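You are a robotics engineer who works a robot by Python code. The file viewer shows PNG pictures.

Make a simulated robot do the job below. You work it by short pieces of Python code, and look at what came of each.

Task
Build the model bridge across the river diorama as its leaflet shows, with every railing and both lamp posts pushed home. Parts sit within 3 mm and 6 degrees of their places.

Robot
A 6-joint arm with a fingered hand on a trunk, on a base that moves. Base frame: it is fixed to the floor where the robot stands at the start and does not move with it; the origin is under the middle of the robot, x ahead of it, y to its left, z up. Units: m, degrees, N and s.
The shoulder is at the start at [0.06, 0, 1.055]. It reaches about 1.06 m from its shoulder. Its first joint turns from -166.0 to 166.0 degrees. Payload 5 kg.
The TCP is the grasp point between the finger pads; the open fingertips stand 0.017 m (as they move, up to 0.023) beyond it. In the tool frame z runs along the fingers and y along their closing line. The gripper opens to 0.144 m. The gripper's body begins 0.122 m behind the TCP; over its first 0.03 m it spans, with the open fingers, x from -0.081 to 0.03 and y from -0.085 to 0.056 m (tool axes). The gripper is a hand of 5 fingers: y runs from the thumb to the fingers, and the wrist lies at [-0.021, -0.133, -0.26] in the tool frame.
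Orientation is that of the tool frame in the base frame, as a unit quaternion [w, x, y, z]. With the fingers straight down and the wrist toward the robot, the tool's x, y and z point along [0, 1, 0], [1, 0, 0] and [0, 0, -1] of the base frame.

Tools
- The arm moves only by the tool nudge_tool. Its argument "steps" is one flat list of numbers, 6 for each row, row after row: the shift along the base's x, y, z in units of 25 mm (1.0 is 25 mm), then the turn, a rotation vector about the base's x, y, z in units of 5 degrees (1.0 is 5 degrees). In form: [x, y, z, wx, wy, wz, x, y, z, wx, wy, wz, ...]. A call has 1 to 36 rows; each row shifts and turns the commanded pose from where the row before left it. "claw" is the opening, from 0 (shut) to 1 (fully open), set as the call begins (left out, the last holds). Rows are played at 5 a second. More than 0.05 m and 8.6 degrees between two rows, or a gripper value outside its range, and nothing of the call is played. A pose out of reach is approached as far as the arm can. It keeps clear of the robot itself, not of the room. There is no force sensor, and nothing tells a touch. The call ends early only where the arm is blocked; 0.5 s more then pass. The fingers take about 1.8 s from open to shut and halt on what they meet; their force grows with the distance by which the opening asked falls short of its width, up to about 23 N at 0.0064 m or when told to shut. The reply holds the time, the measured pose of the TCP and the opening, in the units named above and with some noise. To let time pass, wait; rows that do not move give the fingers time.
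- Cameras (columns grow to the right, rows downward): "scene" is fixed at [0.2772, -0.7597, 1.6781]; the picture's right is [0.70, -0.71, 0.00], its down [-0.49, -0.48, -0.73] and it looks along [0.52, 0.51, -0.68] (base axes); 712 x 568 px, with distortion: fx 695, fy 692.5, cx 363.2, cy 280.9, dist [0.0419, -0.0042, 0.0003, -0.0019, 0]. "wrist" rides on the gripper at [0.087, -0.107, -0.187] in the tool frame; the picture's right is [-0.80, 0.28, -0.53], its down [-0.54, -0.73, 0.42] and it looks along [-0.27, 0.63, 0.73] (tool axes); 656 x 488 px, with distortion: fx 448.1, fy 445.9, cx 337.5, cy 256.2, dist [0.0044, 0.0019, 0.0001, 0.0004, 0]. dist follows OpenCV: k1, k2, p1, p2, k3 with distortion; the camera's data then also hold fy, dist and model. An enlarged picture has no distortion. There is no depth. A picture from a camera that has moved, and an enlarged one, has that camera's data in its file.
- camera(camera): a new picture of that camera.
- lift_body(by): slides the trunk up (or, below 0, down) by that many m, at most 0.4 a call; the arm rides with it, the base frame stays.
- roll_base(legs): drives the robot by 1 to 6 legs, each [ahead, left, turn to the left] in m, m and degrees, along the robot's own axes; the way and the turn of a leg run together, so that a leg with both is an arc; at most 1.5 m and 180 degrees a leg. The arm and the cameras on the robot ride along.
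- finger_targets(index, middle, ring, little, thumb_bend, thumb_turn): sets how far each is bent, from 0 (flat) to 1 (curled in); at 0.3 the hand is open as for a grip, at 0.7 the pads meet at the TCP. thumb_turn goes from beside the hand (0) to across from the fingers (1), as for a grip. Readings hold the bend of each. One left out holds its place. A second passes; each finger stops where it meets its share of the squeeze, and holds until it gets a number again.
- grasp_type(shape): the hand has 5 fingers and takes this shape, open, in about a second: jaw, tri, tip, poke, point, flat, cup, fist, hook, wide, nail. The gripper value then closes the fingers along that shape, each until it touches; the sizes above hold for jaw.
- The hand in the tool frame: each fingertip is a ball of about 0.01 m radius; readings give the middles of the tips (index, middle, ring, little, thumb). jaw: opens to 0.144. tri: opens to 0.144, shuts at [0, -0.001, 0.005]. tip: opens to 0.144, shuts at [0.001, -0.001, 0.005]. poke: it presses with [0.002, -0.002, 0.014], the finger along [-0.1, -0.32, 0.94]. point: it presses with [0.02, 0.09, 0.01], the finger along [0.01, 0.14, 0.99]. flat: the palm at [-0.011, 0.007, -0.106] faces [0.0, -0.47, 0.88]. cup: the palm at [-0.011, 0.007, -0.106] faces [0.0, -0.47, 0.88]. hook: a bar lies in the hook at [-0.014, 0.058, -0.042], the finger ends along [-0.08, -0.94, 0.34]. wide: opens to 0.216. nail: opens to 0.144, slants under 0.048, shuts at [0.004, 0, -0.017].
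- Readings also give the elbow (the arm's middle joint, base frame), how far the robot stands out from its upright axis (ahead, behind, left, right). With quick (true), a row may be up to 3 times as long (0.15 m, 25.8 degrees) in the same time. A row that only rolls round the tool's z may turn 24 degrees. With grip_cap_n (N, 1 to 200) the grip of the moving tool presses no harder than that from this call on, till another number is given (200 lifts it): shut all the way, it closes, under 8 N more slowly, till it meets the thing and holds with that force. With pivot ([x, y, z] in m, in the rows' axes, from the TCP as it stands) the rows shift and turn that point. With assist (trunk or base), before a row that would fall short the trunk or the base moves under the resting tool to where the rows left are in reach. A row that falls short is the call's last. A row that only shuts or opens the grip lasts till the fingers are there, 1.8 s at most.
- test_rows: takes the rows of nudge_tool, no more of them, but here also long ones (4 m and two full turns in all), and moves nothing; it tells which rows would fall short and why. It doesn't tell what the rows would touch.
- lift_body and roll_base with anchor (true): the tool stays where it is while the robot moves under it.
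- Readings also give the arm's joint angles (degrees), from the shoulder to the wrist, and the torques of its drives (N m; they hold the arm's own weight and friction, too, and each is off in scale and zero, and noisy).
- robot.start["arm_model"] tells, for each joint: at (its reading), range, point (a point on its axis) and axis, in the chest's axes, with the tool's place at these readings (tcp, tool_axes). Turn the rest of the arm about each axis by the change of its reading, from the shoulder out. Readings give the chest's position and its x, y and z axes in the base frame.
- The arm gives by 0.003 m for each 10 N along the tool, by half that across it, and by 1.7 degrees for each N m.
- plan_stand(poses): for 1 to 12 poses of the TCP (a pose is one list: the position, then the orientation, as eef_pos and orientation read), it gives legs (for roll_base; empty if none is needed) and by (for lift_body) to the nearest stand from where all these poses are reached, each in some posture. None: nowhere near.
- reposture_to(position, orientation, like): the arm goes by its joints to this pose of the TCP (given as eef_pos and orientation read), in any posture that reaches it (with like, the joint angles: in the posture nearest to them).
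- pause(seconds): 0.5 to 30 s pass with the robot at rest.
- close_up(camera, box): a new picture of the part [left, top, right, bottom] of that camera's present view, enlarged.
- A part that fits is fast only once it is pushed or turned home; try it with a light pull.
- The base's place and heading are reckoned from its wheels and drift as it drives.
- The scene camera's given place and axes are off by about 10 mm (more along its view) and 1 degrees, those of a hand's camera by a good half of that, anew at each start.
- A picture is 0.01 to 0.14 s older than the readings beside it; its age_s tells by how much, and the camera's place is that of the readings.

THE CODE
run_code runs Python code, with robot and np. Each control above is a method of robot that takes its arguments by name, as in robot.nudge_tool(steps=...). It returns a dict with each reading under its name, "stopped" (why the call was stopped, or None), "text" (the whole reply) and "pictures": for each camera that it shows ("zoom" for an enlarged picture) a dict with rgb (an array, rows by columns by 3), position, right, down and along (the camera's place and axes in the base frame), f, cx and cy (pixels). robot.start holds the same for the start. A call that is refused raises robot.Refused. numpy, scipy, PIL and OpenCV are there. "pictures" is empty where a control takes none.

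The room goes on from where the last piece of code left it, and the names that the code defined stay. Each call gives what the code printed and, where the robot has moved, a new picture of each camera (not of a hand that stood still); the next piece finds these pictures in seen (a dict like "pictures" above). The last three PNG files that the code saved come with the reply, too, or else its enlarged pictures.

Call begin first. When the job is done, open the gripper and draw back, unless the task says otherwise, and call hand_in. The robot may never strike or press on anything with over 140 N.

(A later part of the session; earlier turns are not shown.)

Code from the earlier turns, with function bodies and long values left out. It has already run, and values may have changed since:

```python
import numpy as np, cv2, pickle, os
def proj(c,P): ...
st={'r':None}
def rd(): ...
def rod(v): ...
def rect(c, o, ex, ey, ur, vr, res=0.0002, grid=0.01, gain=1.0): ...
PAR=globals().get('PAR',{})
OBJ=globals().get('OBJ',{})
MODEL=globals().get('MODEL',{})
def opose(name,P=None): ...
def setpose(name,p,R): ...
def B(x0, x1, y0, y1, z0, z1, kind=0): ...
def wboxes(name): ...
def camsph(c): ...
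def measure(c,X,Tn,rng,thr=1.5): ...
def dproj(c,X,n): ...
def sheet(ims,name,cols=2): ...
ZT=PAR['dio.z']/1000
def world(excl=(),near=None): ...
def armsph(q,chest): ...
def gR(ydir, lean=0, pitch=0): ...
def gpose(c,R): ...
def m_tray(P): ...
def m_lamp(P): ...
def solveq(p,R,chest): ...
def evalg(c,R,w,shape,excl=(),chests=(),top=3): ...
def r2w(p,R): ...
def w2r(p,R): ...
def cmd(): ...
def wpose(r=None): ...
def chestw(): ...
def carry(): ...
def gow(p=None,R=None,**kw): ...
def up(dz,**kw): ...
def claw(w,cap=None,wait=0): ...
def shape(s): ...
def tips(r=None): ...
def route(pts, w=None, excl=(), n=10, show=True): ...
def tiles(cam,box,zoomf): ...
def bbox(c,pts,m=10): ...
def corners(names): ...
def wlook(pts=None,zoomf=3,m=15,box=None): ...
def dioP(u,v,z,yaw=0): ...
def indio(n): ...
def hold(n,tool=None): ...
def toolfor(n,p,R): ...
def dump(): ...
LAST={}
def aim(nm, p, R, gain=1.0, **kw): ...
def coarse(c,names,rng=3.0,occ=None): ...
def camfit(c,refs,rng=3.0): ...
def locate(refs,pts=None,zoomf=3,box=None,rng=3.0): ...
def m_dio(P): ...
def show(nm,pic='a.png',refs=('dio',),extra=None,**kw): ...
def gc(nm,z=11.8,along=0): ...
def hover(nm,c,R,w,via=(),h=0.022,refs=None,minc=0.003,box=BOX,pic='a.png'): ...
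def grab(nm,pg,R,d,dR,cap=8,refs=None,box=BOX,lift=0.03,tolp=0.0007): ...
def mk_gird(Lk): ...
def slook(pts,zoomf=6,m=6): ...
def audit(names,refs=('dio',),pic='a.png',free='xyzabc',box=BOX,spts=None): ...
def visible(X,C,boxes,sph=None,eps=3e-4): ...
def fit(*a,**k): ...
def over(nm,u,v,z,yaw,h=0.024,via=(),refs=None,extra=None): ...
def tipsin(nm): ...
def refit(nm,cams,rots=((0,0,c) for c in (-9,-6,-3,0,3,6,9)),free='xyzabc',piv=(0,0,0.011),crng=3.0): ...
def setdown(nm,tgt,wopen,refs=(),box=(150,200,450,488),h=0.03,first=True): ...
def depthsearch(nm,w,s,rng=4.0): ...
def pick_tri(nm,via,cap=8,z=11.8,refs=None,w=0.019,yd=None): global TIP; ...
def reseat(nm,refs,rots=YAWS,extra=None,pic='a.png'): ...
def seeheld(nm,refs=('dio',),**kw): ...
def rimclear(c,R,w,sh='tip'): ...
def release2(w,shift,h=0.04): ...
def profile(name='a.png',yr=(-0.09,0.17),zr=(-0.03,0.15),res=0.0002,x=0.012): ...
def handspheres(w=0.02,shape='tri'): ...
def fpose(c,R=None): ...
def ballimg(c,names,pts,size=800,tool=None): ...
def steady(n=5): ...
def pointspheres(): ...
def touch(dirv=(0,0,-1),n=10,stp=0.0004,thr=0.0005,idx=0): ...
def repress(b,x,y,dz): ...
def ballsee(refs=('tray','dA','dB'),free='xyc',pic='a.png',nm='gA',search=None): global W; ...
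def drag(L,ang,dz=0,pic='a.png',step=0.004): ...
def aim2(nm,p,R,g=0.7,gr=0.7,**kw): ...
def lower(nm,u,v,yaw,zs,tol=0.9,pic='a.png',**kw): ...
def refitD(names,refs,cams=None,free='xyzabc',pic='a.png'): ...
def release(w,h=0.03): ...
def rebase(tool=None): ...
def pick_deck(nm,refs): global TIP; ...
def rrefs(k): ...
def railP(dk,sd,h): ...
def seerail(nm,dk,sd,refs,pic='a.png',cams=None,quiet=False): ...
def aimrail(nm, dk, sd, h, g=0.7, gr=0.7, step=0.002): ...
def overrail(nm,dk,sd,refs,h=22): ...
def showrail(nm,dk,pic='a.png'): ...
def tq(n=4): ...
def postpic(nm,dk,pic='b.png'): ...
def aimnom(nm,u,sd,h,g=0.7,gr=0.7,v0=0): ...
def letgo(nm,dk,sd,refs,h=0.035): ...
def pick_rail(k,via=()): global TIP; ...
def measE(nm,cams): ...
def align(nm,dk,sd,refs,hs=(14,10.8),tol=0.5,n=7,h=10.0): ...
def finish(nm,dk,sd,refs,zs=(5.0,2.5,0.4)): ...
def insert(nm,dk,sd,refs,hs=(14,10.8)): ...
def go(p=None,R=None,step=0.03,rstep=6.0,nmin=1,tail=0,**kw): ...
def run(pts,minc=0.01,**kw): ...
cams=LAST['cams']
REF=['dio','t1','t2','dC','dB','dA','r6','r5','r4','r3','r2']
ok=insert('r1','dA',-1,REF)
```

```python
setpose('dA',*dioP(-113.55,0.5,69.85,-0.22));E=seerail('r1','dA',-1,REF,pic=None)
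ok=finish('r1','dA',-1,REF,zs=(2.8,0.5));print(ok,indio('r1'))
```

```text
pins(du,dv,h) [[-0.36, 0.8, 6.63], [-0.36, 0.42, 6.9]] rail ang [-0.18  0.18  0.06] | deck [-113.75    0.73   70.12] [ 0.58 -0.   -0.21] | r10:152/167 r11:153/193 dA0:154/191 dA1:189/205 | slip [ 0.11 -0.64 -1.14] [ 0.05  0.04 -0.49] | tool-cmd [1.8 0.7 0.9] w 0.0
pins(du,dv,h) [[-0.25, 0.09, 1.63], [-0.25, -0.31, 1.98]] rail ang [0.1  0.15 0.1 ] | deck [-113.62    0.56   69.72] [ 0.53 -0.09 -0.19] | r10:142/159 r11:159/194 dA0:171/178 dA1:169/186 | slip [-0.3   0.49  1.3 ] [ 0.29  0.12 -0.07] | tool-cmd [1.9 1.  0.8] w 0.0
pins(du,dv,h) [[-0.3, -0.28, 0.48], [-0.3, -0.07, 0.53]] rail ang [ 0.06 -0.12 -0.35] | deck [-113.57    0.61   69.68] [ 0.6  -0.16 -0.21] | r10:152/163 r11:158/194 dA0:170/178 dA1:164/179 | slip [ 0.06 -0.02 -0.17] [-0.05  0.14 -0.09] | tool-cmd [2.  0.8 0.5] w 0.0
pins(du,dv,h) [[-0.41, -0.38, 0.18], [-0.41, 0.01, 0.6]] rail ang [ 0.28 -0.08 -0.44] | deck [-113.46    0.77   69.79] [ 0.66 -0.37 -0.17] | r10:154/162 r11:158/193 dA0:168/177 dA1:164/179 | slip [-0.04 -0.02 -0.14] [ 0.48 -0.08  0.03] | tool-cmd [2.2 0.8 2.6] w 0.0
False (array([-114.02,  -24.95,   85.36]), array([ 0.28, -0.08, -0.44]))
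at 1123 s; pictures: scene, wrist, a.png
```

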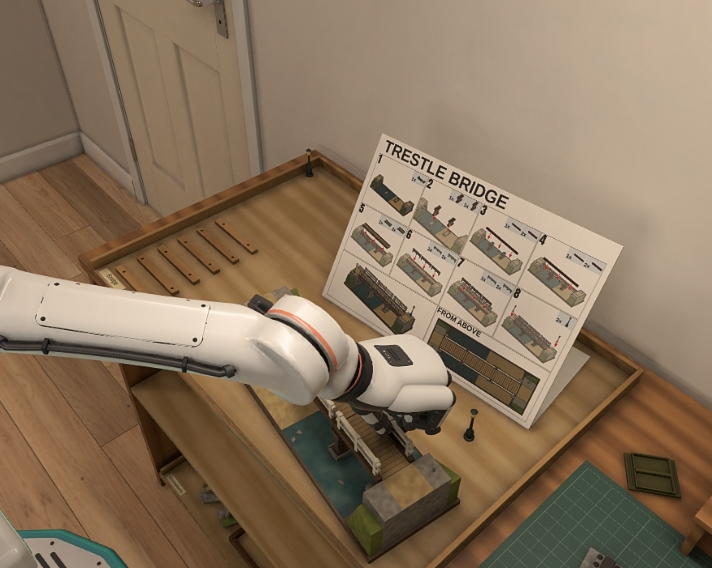

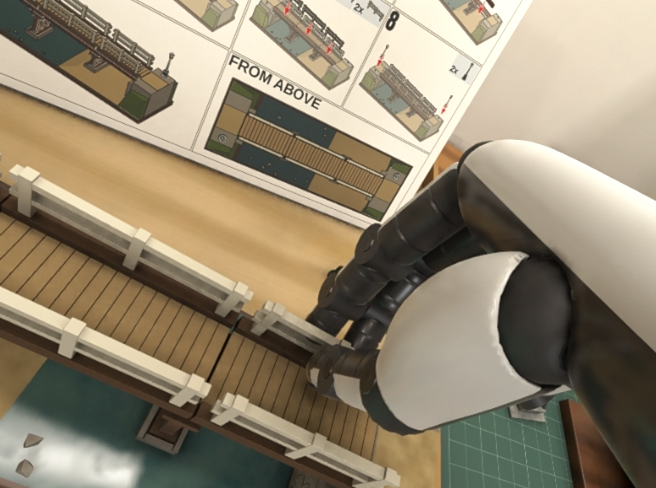

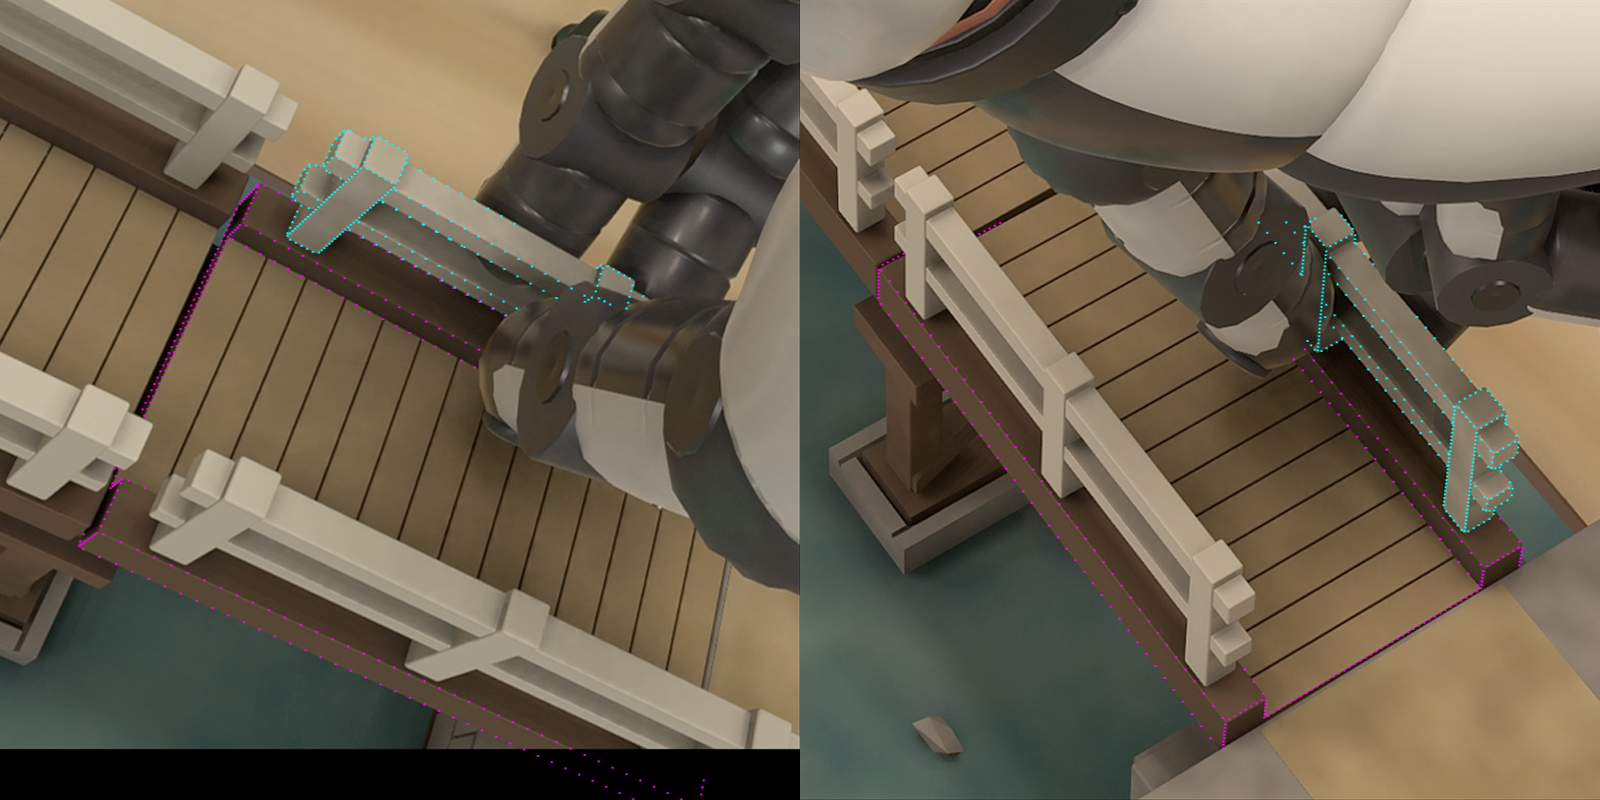

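```python
up(0.0018);E=letgo('r1','dA',-1,REF,h=0.05)
cams=LAST['cams'];setpose('r4',*railP('dA',1,0))
refitD(['dA','r1','r4'],['dio','t1','t2','dB','r5','r2'],cams);PAR['dA.a']=0.1;dump()
```

```text
pins(du,dv,h) [[-0.28, 0.12, 0.41], [-0.27, -0.46, 0.4]] rail ang [-0.13 -0.04  0.31] | deck [-113.63    0.57   69.67] [ 0.56 -0.04 -0.09] | r10:195/204 r11:224/240 dA0:175/196 dA1:223/232 | slip | tool-cmd [1.6 0.6 0. ] w 0.0138
  dA [-113.71    0.59   69.8 ] [ 0.56  0.01 -0.06] 0:176/196 1:222/232
  r1 [-114.01  -25.05   85.43] [-0.11 -0.04  0.34] 0:193/203 1:224/240
  r4 [-113.96   26.05   85.49] [-0.04 -0.05 -0.07] 0:224/250 1:306/328
at 1129 s; pictures: scene, wrist, a.png
```

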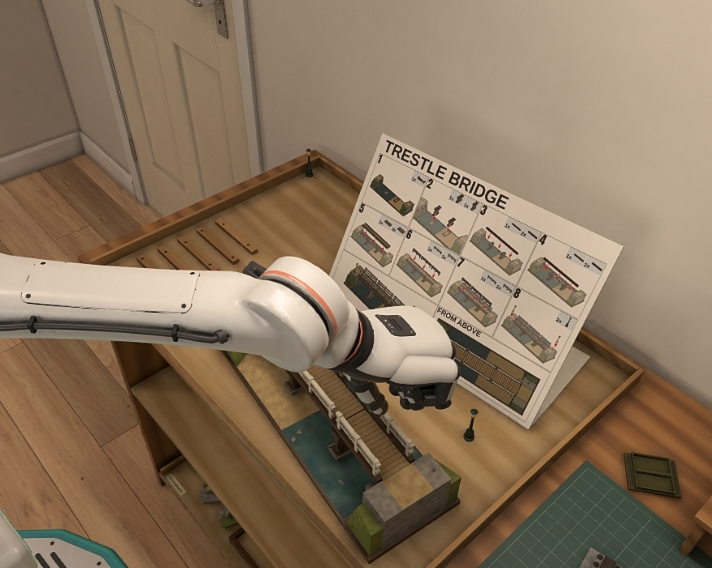

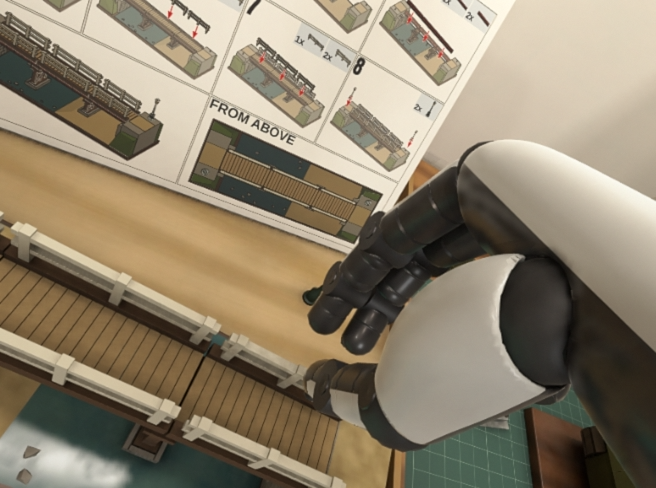

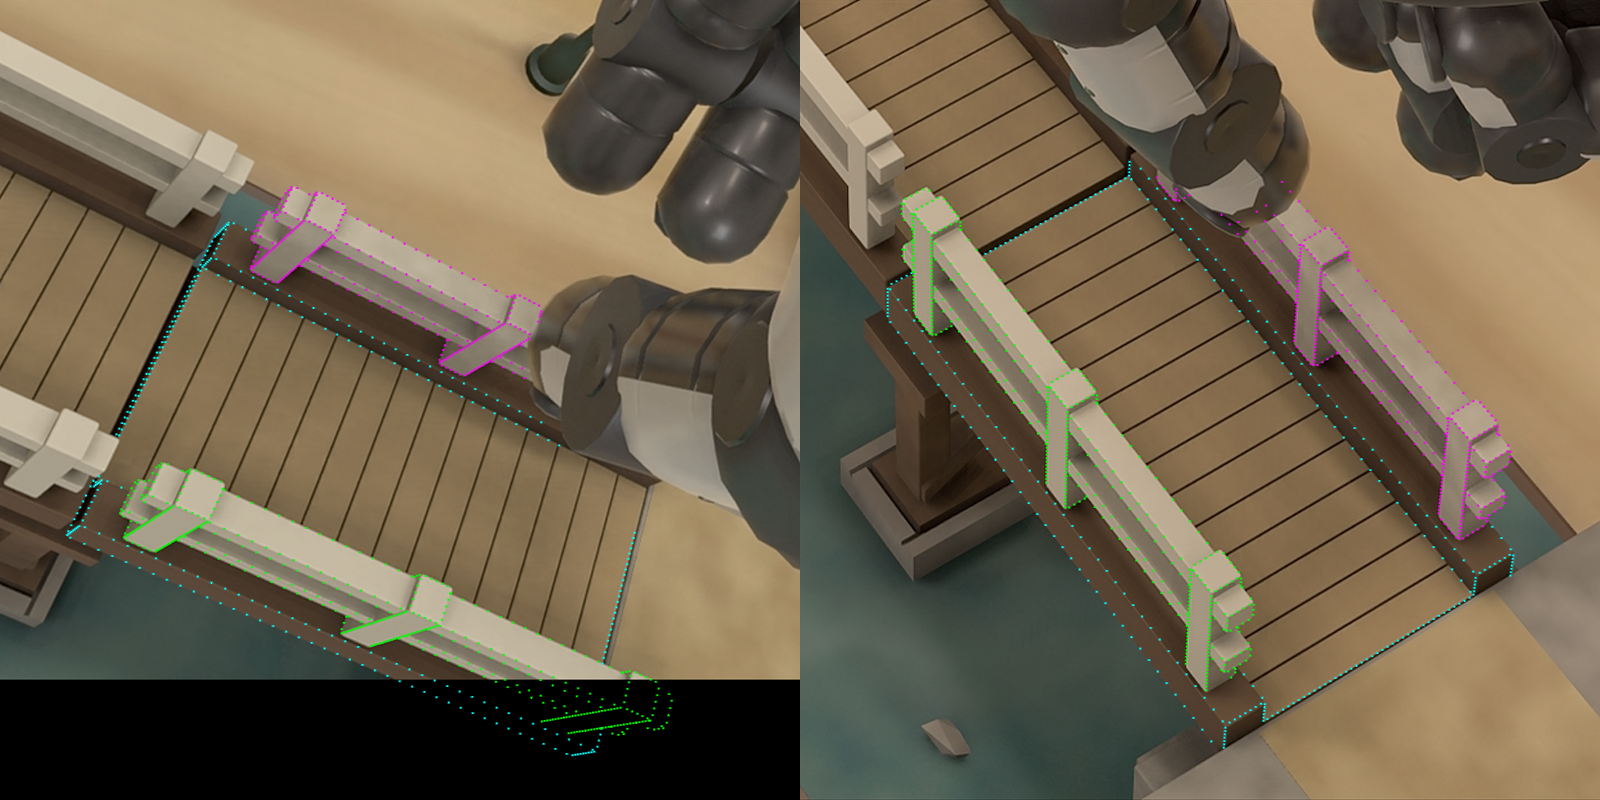

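```python
print(dioP(-190,-41,80)[0],dioP(190,41.6,80)[0])
run([(np.array([0.70,-0.44,0.99]),cmd()[1]),(np.array([0.745,-0.555,0.955]),gR(-20,0,-3))],0.01)
W=wlook(None,3.5,box=(100,150,420,488));camfit(W,REF+['r1']);fit(REF+['r1'],[W],[],[0],rngs=(0.6,0.4))
s=slook(np.vstack([corners(['l2','dA']),dioP(-215,55,80)[0],dioP(-215,-55,100)[0]]));fit(REF+['r1'],[s],[],[0],rngs=(1.0,0.6,0.4))
LW,LS=W,s
def vside(c,o,ur=(-0.012,0.012),zr=(-0.008,0.085),res=0.0001,grid=0.005,gain=1.8,ax=np.array([0,0,1.])):
    v=c['position']-o;e=np.cross(ax,v);e/=np.linalg.norm(e);print('elev %.1f'%np.degrees(np.arcsin(v@ax/np.linalg.norm(v))));return rect(c,o,e,ax,ur,zr,res,grid,gain)
o=opose('l2')[0];pg_=dioP(-190,-41,79.5)[0]
sheet([vside(c,o,zr=(-0.015,0.085)) for c in(W,s)]+[vside(c,pg_,ur=(-0.006,0.006),zr=(-0.015,0.035),res=0.00005,grid=0.002) for c in(W,s)],'a.png',4)
```

```text
[ 0.6919 -0.5145  0.89  ] [ 0.6929 -0.1257  0.89  ]
[ 0.7  -0.44  0.99] [48, 22, 66, 5, 73, -60] e0.0 js1 r1:33.1 r4:39.7 r2:53.8
[ 0.745 -0.555  0.955] [50, 45, 35, -1, 78, -56] e0.0 js5 r1:38.2 dio:58.5 r4:62.9
n 113 median mm 0.080 inl 0.79 
n 1401 median mm 0.044 inl 0.89 
elev 64.0
elev 54.8
elev 70.0
elev 57.9
at 1131 s; pictures: scene, wrist, a.png
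```

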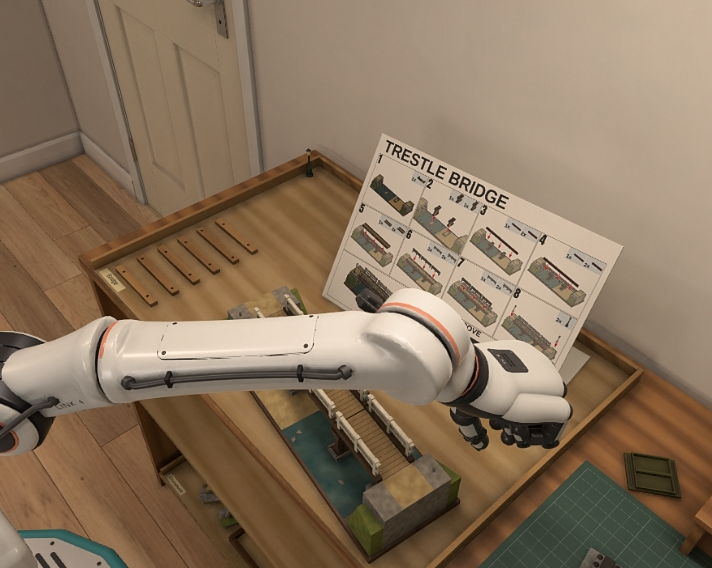

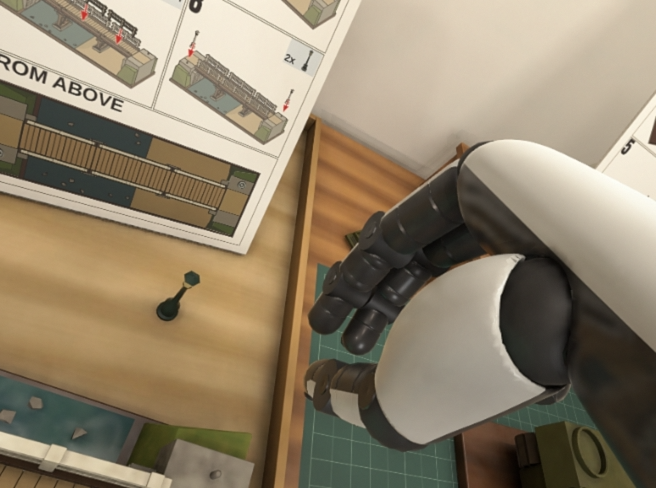

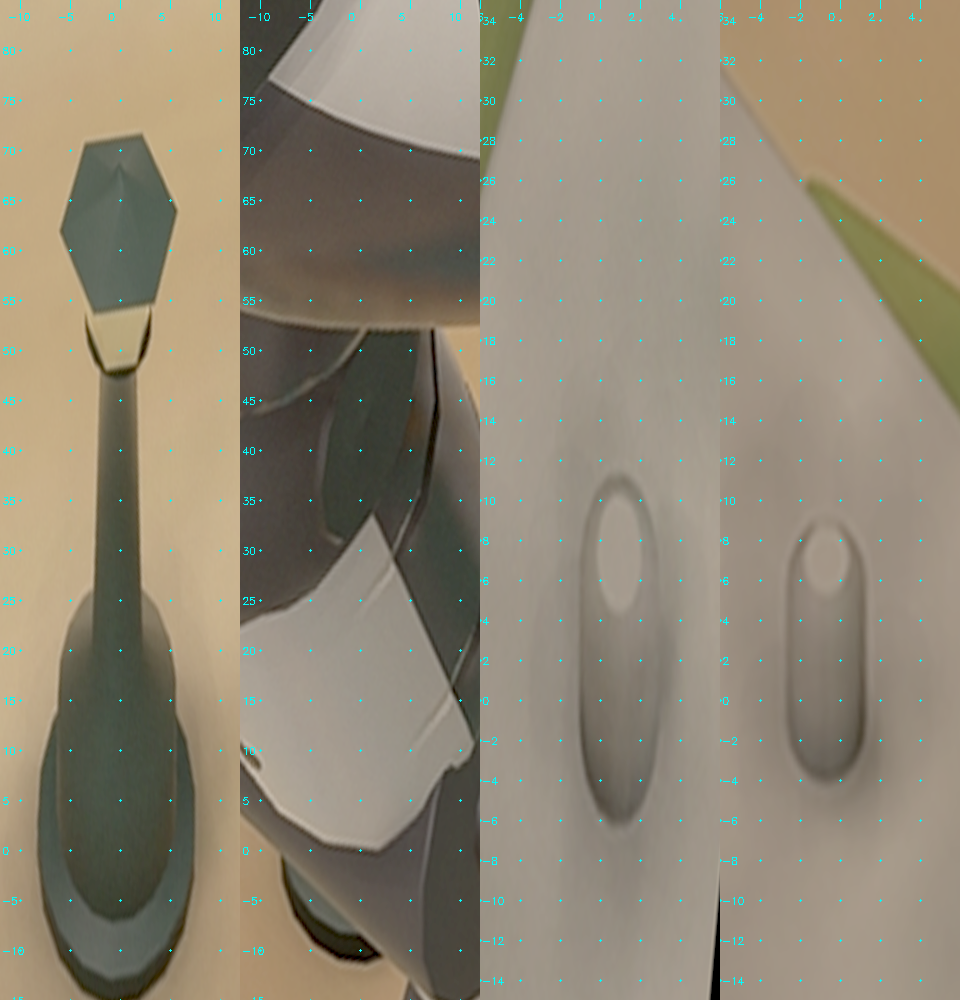

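```python
s1=slook(corners(['l1']),m=25)
run([(np.array([0.72,-0.50,0.99]),gR(-20,0,-3)),(np.array([0.745,-0.40,0.975]),gR(-55,0,-15))],0.01)
W=wlook(None,4,box=(100,150,420,488));camfit(W,REF+['r1']);fit(REF+['r1'],[W],[],[0],rngs=(0.6,0.4))
s=slook(np.vstack([corners(['l2']),dioP(-215,55,80)[0],dioP(-150,-55,100)[0]]));fit(REF+['r1'],[s],[],[0],rngs=(1.0,0.6,0.4))
LW2,LS2=W,s
o=opose('l2')[0]
sheet([vside(s1,opose('l1')[0],zr=(-0.015,0.08),res=0.00008)]+[vside(c,o,zr=(-0.015,0.08),res=0.00008) for c in(W,s)],'a.png',3)
```

```text
[ 0.72 -0.5   0.99] [49, 30, 54, 1, 73, -54] e0.0 js2 r1:52.4 dio:59.8 dA:75.5
[ 0.745 -0.4    0.975] [29, 9, 90, -46, 43, 34] e0.0 js11 r2:39.9 r1:41.3 dB:66.0
n 318 median mm 0.111 inl 0.82 
n 675 median mm 0.045 inl 0.89 
elev 34.7
elev 48.8
elev 54.8
at 1135 s; pictures: scene, wrist, a.png
```

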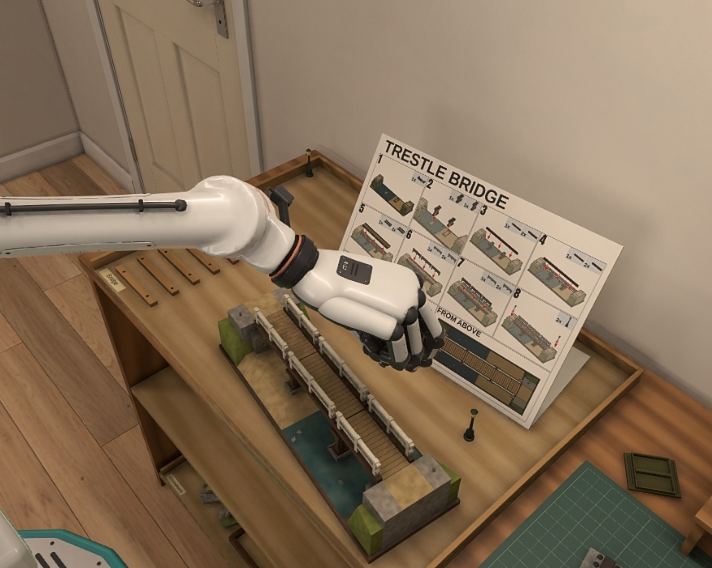

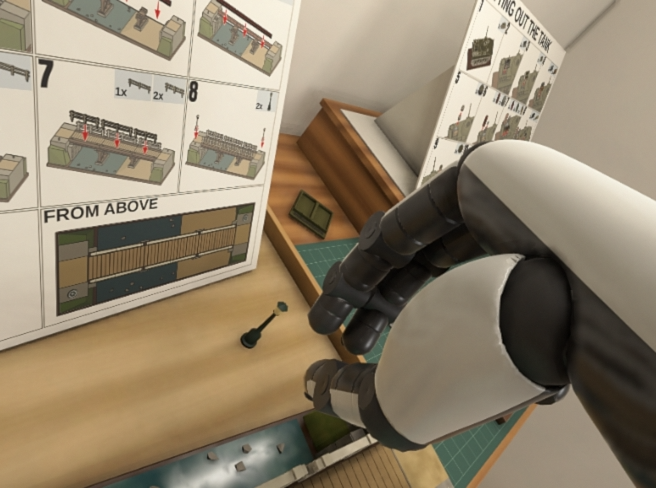

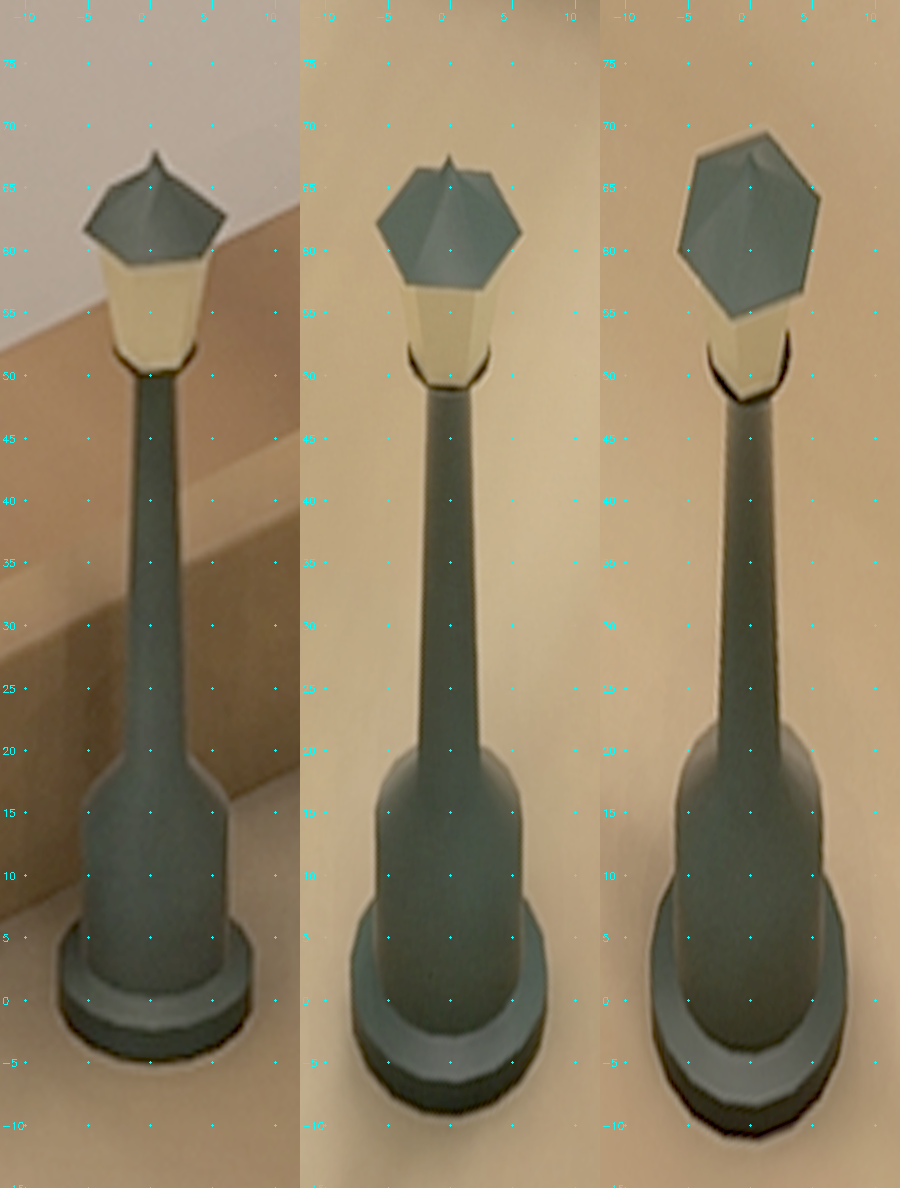

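```python
PROF={'lamp':dict(p=[(0,7.85),(2.4,7.85),(3.9,5.8),(13.8,5.8),(19,2.55),(51,1.65),(52.6,3.3),(52.7,2.7),(62.2,4.4),(62.3,5.4),(66,0.7),(67.8,0)],lines=[(4.5,13.3),(21,49),(0.3,2.1)],circ=[(0,7.85),(2.4,7.85),(3.9,5.8),(52.6,3.3),(13.8,5.8)]),
      'peg':dict(p=[(0,2.0),(7.1,2.0),(8.0,1.15)],lines=[(0.5,6.8)],circ=[(0,2.0),(8.0,1.15)])}
def revpts(typ,p,R,C):
    pr=PROF[typ];Z=np.array(pr['p'])/1000;rf=lambda z:np.interp(z,Z[:,0],Z[:,1],left=0,right=0);c=R.T@(C-p);az=np.arctan2(c[1],c[0]);X=[];Tn=[]
    for z0,z1 in pr['lines']:
        for z in np.arange(z0,z1+.01,0.8)/1000:
            r=rf(z);k=(rf(z+1e-4)-rf(z-1e-4))/2e-4;a=np.arccos(np.clip((r+k*(c[2]-z))/np.hypot(c[0],c[1]),-1,1))
            for s_ in(-1,1): t=az+s_*a;X.append([r*np.cos(t),r*np.sin(t),z]);Tn.append(np.array([k*np.cos(t),k*np.sin(t),1])/np.hypot(k,1))
    for z,r in pr['circ']:
        n=max(14,int(r*7));aa=np.arange(n)*2*np.pi/n
        if typ=='lamp' and z==13.8: aa=aa[np.cos(aa-az)<-0.1]
        for t in aa: X.append([r*np.cos(t)/1000,r*np.sin(t)/1000,z/1000]);Tn.append([-np.sin(t),np.cos(t),0])
    X=np.array(X);Tn=np.array(Tn);D=c-X;D/=np.linalg.norm(D,axis=1)[:,None];Q=X[:,None]+D[:,None]*np.arange(0.0005,0.09,0.0005)[None,:,None]
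    ok=~((np.hypot(Q[...,0],Q[...,1])<rf(Q[...,2])-1.2e-4)&(Q[...,2]>1e-4)&(Q[...,2]<Z[-1,0]-1e-4)).any(1)
    return X[ok],Tn[ok]
def revvis(typ,p,R,c,skip=()):
    X,Tn=revpts(typ,p,R,c['position']);Xw=p+X@R.T;u=proj(c,Xw);h,w=c['rgb'].shape[:2];ok=(u[:,0]>3)&(u[:,1]>3)&(u[:,0]<w-3)&(u[:,1]<h-3)
    ok&=visible(Xw,c['position'],[b for n in OBJ if n not in skip and OBJ[n]!='lamp' and n not in('dio','tray') for b in wboxes(n)]+wboxes('tray')[:3],camsph(c))
    return X[ok],Xw[ok],(Tn@R.T)[ok]
def revfit(typ,p,R,cams,sig=(2,2,2,3,3),rngs=(1.2,0.8,0.5,0.35),thr=1.0,piv=0.0,quiet=False):
    p=np.array(p,float);tot=np.zeros(5);sg=np.array(sig,float)*[1e-3,1e-3,1e-3,np.pi/180,np.pi/180]+1e-9;cnt={}
    for rng in rngs:
        Js=[];rs=[];ws=[];ids=[];nv=[];pv=p+R[:,2]*piv
        for i,c in enumerate(cams):
            X,Xw,Tn=revvis(typ,p,R,c);nv.append(len(X))
            if len(X)<5: continue
            ok,tg,n,wt,pxmm=measure(c,Xw,Tn,rng,thr)
            if ok.sum()<3: continue
            Xw=Xw[ok];n=n[ok];G=dproj(c,Xw,n)/pxmm[ok][:,None];rs.append(((proj(c,Xw)-tg[ok])*n).sum(1)/pxmm[ok]);Js.append(np.c_[G,np.cross(Xw-pv,G)[:,:2]]);ws.append(wt[ok]);ids+=[i]*ok.sum()
        J=np.vstack(Js);r=np.concatenate(rs);wt=np.concatenate(ws);ids=np.array(ids);dx=np.zeros(5)
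        for it in range(8):
            e=r+J@dx;w=0.2*wt/(1+(e/max(0.12,rng*0.4*0.8**it))**2)**2/0.12**2;A=J.T@(J*w[:,None])+np.diag(1/sg**2);dx=-np.linalg.solve(A,J.T@(w*r)+tot/sg**2)
        tot+=dx;dR=rod([dx[3],dx[4],0]);p=pv+dx[:3]+dR@(p-pv);R=dR@R
    e=r+J@dx;sd=np.sqrt(np.diag(np.linalg.inv(A)))*[1e3,1e3,1e3,57.3,57.3];inl=[(int((np.abs(e[ids==i])<0.2).sum()),nv[i]) for i in range(len(cams))]
    if not quiet: print(typ,(p*1000).round(2),'axis',np.degrees(R[:2,2]).round(2),'inl',inl,'sd',sd.round(2))
    return p,R,inl
def revimg(c,items,size=700,half=0.045,at=None,gain=1.7):
    at=items[0][1]+items[0][2][:,2]*0.03 if at is None else at;u0=proj(c,at)[0];sc=size/(2*half*c['f']/((at-c['position'])@c['along']));M=np.array([[sc,0,size/2-sc*u0[0]],[0,sc,size/2-sc*u0[1]]])
    im=(255*(cv2.warpAffine(c['rgb'],M,(size,size),flags=cv2.INTER_CUBIC)/255.)**(1/gain)).astype(np.uint8)
    for k,(typ,p,R) in enumerate(items):
        Xw=revvis(typ,p,R,c)[1];Xw=np.vstack([Xw,p+R[:,2]*PROF[typ]['p'][-1][0]/1000])
        for a in (proj(c,Xw)-u0)*sc+size/2: cv2.circle(im,(int(a[0]*16),int(a[1]*16)),10,[(0,255,255),(255,0,255)][k%2],-1,cv2.LINE_AA,4)
    return im
I3=np.eye(3)
p2,R2,_=revfit('lamp',opose('l2')[0],I3,[LW,LW2,LS2]);p2,R2,_=revfit('lamp',[*p2[:2],ZT],I3,[LW,LW2,LS2],sig=(2,2,0,0,0));setpose('l2',p2,I3)
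pk_,_,_=revfit('peg',dioP(-190.5,-41.5,79.53)[0],I3,[LW,LS,LS2],sig=(2,2,0,0,0),rngs=(1.5,1.0,0.6,0.4),thr=0.6);PEG={'river':pk_};print(opose('dio')[1].T@(pk_-opose('dio')[0])*1000)
sheet([revimg(c,[('lamp',p2,I3)],520) for c in(LW,LW2,LS2)]+[revimg(c,[('peg',pk_,I3)],520,0.008,pk_+[0,0,0.004]) for c in(LW,LS,LS2)],'a.png',3)
```

```text
lamp [ 813.01 -490.28  810.13] axis [ 0.07 -0.02] inl [(131, 217), (199, 219), (186, 221)] sd [0.04 0.04 0.06 0.07 0.08]
lamp [ 813.04 -490.31  809.97] axis [0. 0.] inl [(133, 217), (186, 219), (183, 221)] sd [0.02 0.02 0.   0.   0.  ]
peg [ 691.14 -514.17  889.5 ] axis [0. 0.] inl [(16, 39), (37, 39), (37, 39)] sd [0.06 0.05 0.   0.   0.  ]
[-189.7952  -40.179    79.53  ]
at 1135 s; pictures: a.png
```

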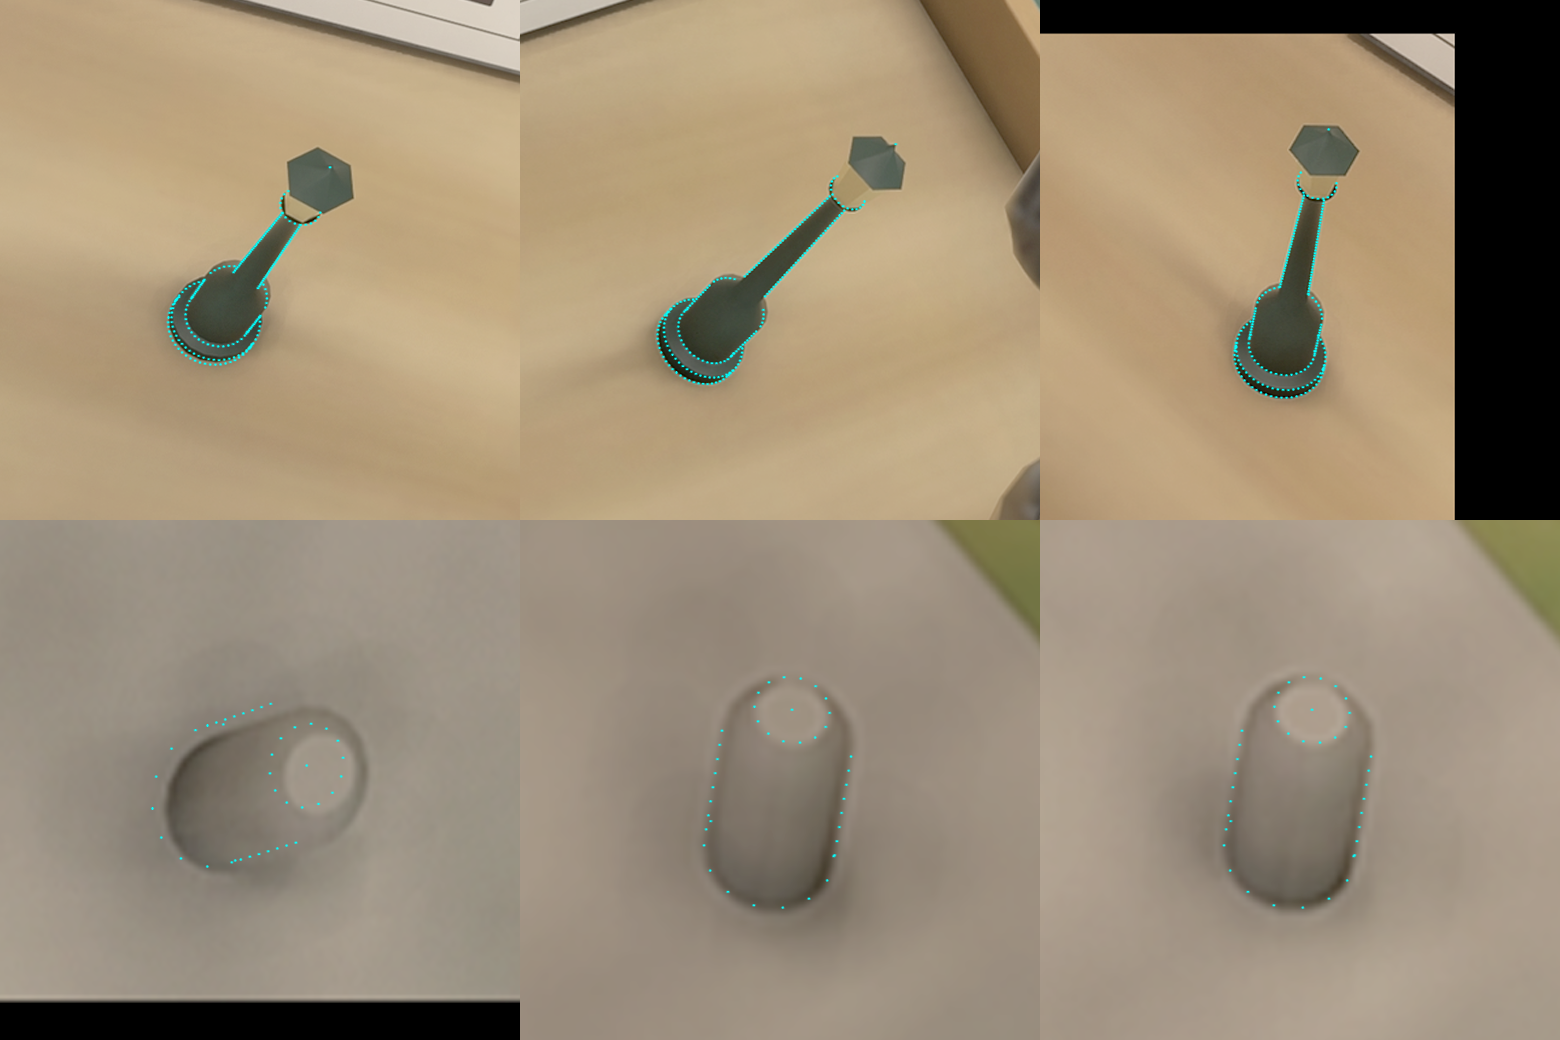

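```python
TIP=np.array([0.0003,-0.0008,0.0048])
ch=np.array(st['r']['chest position']);CH=[tuple(ch),(0.225,0,0.955)]
def m_lamp(P): return [B(-7,7,-7,7,0,3,1),B(-5.2,5.2,-5.2,5.2,3,16,1),B(-2.3,2.3,-2.3,2.3,16,55,1),B(-5.4,5.4,-5.4,5.4,55,65,1),B(-1,1,-1,1,65,68,1)]
MODEL['lamp']=m_lamp
sph=handspheres(0.012,'tip')
for ln in(0,8,12,16,20):
    R=gR(0,ln,-2.5);P_=gpose([0,0,0.0115],R)+sph[:,:3]@R.T;ax=np.array([[0,0,z] for z in np.arange(0.053,0.0641,0.002)])
    print('lean',ln,'lantern clear %.1f'%(1000*(np.linalg.norm(P_[:,None]-ax[None],axis=2)-sph[:,3:4]-0.0058).min()))
for nm,c in(('l2',opose('l2')[0]+[0,0,0.0115]),('river',PEG['river']+[0,0,0.0115])):
    for yd in(-60,-40,-20,0):
        print(nm,yd,evalg(c,gR(yd,14,-2.5),0.022,'tip',['l2','tray'],CH,3))
```

```text
lean 0 lantern clear -6.1
lean 8 lantern clear 1.0
lean 12 lantern clear 4.4
lean 16 lantern clear 7.8
lean 20 lantern clear 10.9
l2 -60 dio:14.8 r1:22.5 dA:45.2 | [39, 35, 71, -15, 38, 19] e0 arm196 | [47, 26, 96, 3, 19, 7] e0 arm196
l2 -40 dio:30.7 r1:36.0 leaf:38.5 | [44, 39, 64, 10, 45, -23] e0 arm207 | [52, 31, 89, 33, 33, -47] e0 arm207
l2 -20 dio:21.5 leaf:33.2 r1:48.6 | [47, 49, 48, 16, 65, -53] e0 arm205 | [55, 38, 78, 32, 53, -72] e0 arm205
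l2 0 dio:24.8 leaf:28.9 r1:59.5 | [49, 69, 12, 9, 95, -73] e10 arm196 | [56, 48, 60, 23, 76, -90] e0 arm190
river -60 r1:-1.4 dio:0.8 dA:1.0 | [49, 20, 81, -5, 43, 1] e0 arm342 | [59, 13, 103, 16, 30, -19] e0 arm342
river -40 dio:0.8 dA:6.3 r1:7.8 | [54, 26, 74, 13, 54, -36] e0 arm353 | [64, 19, 95, 29, 46, -57] e0 arm353
river -20 dio:0.8 dA:12.9 r1:15.6 | [57, 35, 60, 16, 74, -63] e0 arm351 | [66, 27, 83, 26, 67, -80] e0 arm351
river 0 dio:0.8 dA:19.9 r1:22.6 | [58, 51, 33, 8, 101, -84] e0 arm337 | [66, 38, 67, 17, 89, -99] e0 arm337
at 1135 s; pictures: none, as the robot has not moved
```

```python
c=opose('l1')[0]+[0,0,0.0115]
for yd in(-30,-20,-10,0,15,30,45):
    for ln in(14,):
        R=gR(yd,ln,-2.5);print('l1',yd,ln,'rim',rimclear(c,R,0.02,'tip'),evalg(c,R,0.02,'tip',['l1','tray'],[(0.225,0,0.955),(0.225,0,0.875)],2))
c=dioP(189.8,40.2,79.5+11.5)[0]
for yd in(-70,-50,-30,-12,10,30,50):
    print('sand',yd,evalg(c,gR(yd,14,-2.5),0.022,'tip',['l1','tray'],CH,3))
```

```text
l1 -30 14 rim -4.9 wall:41.8 h6:174.7 | [-14, 45, 66, -42, 41, 59] e0 arm161 | [-14, 42, 60, -39, 50, 49] e0 arm161
l1 -20 14 rim -0.8 wall:37.8 h6:174.0 | [-11, 44, 67, -29, 34, 41] e0 arm155 | [-11, 41, 61, -27, 45, 33] e0 arm155
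l1 -10 14 rim 0.3 wall:35.1 leaf:172.4 | [-9, 45, 66, -11, 32, 18] e0 arm146 | [-9, 42, 60, -14, 43, 14] e0 arm146
l1 0 14 rim -0.1 wall:33.9 leaf:144.4 | [-6, 47, 63, 5, 35, -7] e0 arm134 | [-6, 44, 57, -1, 45, -6] e0 arm134
l1 15 14 rim -3.5 wall:16.6 leaf:106.8 | [-3, 52, 55, 17, 46, -36] e0 arm102 | [-3, 50, 47, 10, 56, -32] e0 arm102
l1 30 14 rim -9.7 wall:0.2 leaf:79.2 | [-1, 61, 38, 18, 64, -55] e0 arm75 | [-1, 63, 23, 9, 78, -51] e0 arm75
l1 45 14 rim -13.2 wall:-10.7 leaf:70.8 | [0, 76, 12, 13, 85, -70] e14 arm61 | [0, 70, 12, 11, 89, -68] e25 arm59
sand -70 r6:-11.9 dC:-1.7 dio:0.8 | [3, -8, 115, -57, 60, 76] e0 arm325 | [4, -23, 140, -60, 51, 87] e0 arm325
sand -50 r6:-2.4 dio:1.7 dC:2.5 | [11, -12, 119, -37, 43, 49] e0 arm336 | [16, -27, 142, -35, 31, 52] e0 arm336
sand -30 dio:1.7 r6:6.0 dC:9.1 | [20, -11, 118, -2, 37, 1] e0 arm338 | [28, -25, 141, 15, 29, -17] e0 arm338
sand -12 dio:1.7 r6:8.3 dC:15.9 | [26, -6, 113, 19, 46, -40] e0 arm331 | [35, -18, 136, 34, 43, -60] e0 arm331
sand 10 dio:1.7 r6:9.6 r3:11.0 | [31, 2, 104, 24, 66, -72] e0 arm309 | [40, -8, 127, 32, 62, -89] e0 arm309
sand 30 dio:1.3 r3:8.1 r6:12.2 | [32, 11, 94, 19, 84, -94] e0 arm280 | [40, 1, 118, 24, 79, -108] e0 arm280
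sand 50 dio:0.8 r6:8.4 dC:11.0 | [30, 21, 81, 9, 103, -114] e0 arm245 | [37, 9, 108, 13, 94, -125] e0 arm245
at 1135 s; pictures: none, as the robot has not moved
```

```python
run([(np.array([0.74,-0.42,1.0]),gR(-25,14,-2.5))],0.01)
shape('tip');claw(0.011,cap=6,wait=4);rd();print(tips(),st['r']['grip_width'],st['r']['fingertips'])
claw(0.022,wait=3);rd();print(tips(),st['r']['grip_width'])
R=gR(-25,14,-2.5);c=opose('l2')[0]+[0,0,0.0115];pg=gpose(c,R)
route([(pg+[0,0,0.09],R),(pg+[0,0,0.04],R),(pg,R)])
sph=handspheres(0.022,'tip');ax=np.array([[0,0,z,r] for z,r in((0.062,0.0058),(0.058,0.004),(0.053,0.0033),(0.067,0.001))])
for h in(0.08,0.06,0.05,0.04,0.03,0.02,0.01,0):
    P_=gpose([0,0,0.0115+h],R)+sph[:,:3]@R.T;print(h,'%.1f'%(1000*(np.linalg.norm(P_[:,None]-ax[None,:,:3],axis=2)-sph[:,3:4]-ax[None,:,3]).min()),end='; ')
```

```text
[ 0.74 -0.42  1.  ] [47, 24, 63, 8, 72, -44] e0.0 js10 r2:42.2 r1:43.6 dB:68.5
[[0.9, 15.1, 6.1], [-12.2, -5.1, -67.2], [0.3, -16.9, 3.4]] 0.0115 [[0.0009, 0.0151, 0.0061], [-0.0122, -0.0051, -0.0672], [-0.0344, -0.0102, -0.0792], [-0.052, -0.0102, -0.0869], [0.0003, -0.0169, 0.0034]]
[[1.3, 19.7, 6.1], [-12.2, -5.1, -67.2], [0.7, -21.6, 3.6]] 0.0221
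[ 0.813 -0.492  0.916] [46, 47, 39, 7, 73, -43] e0.0 js4 l2:28.1 r1:54.8 r2:64.2
[ 0.813 -0.492  0.866] [46, 45, 48, 12, 65, -45] e0.0 js1 l2:3.4 tray:40.8 dio:43.7
[ 0.813 -0.492  0.826] [46, 46, 54, 16, 59, -46] e0.0 js1 tray:0.8 l2:3.6 dio:22.8
0.08 19.6; 0.06 6.4; 0.05 4.4; 0.04 7.0; 0.03 10.0; 0.02 11.4; 0.01 7.0; 0 6.3;
at 1144 s; pictures: scene, wrist
```

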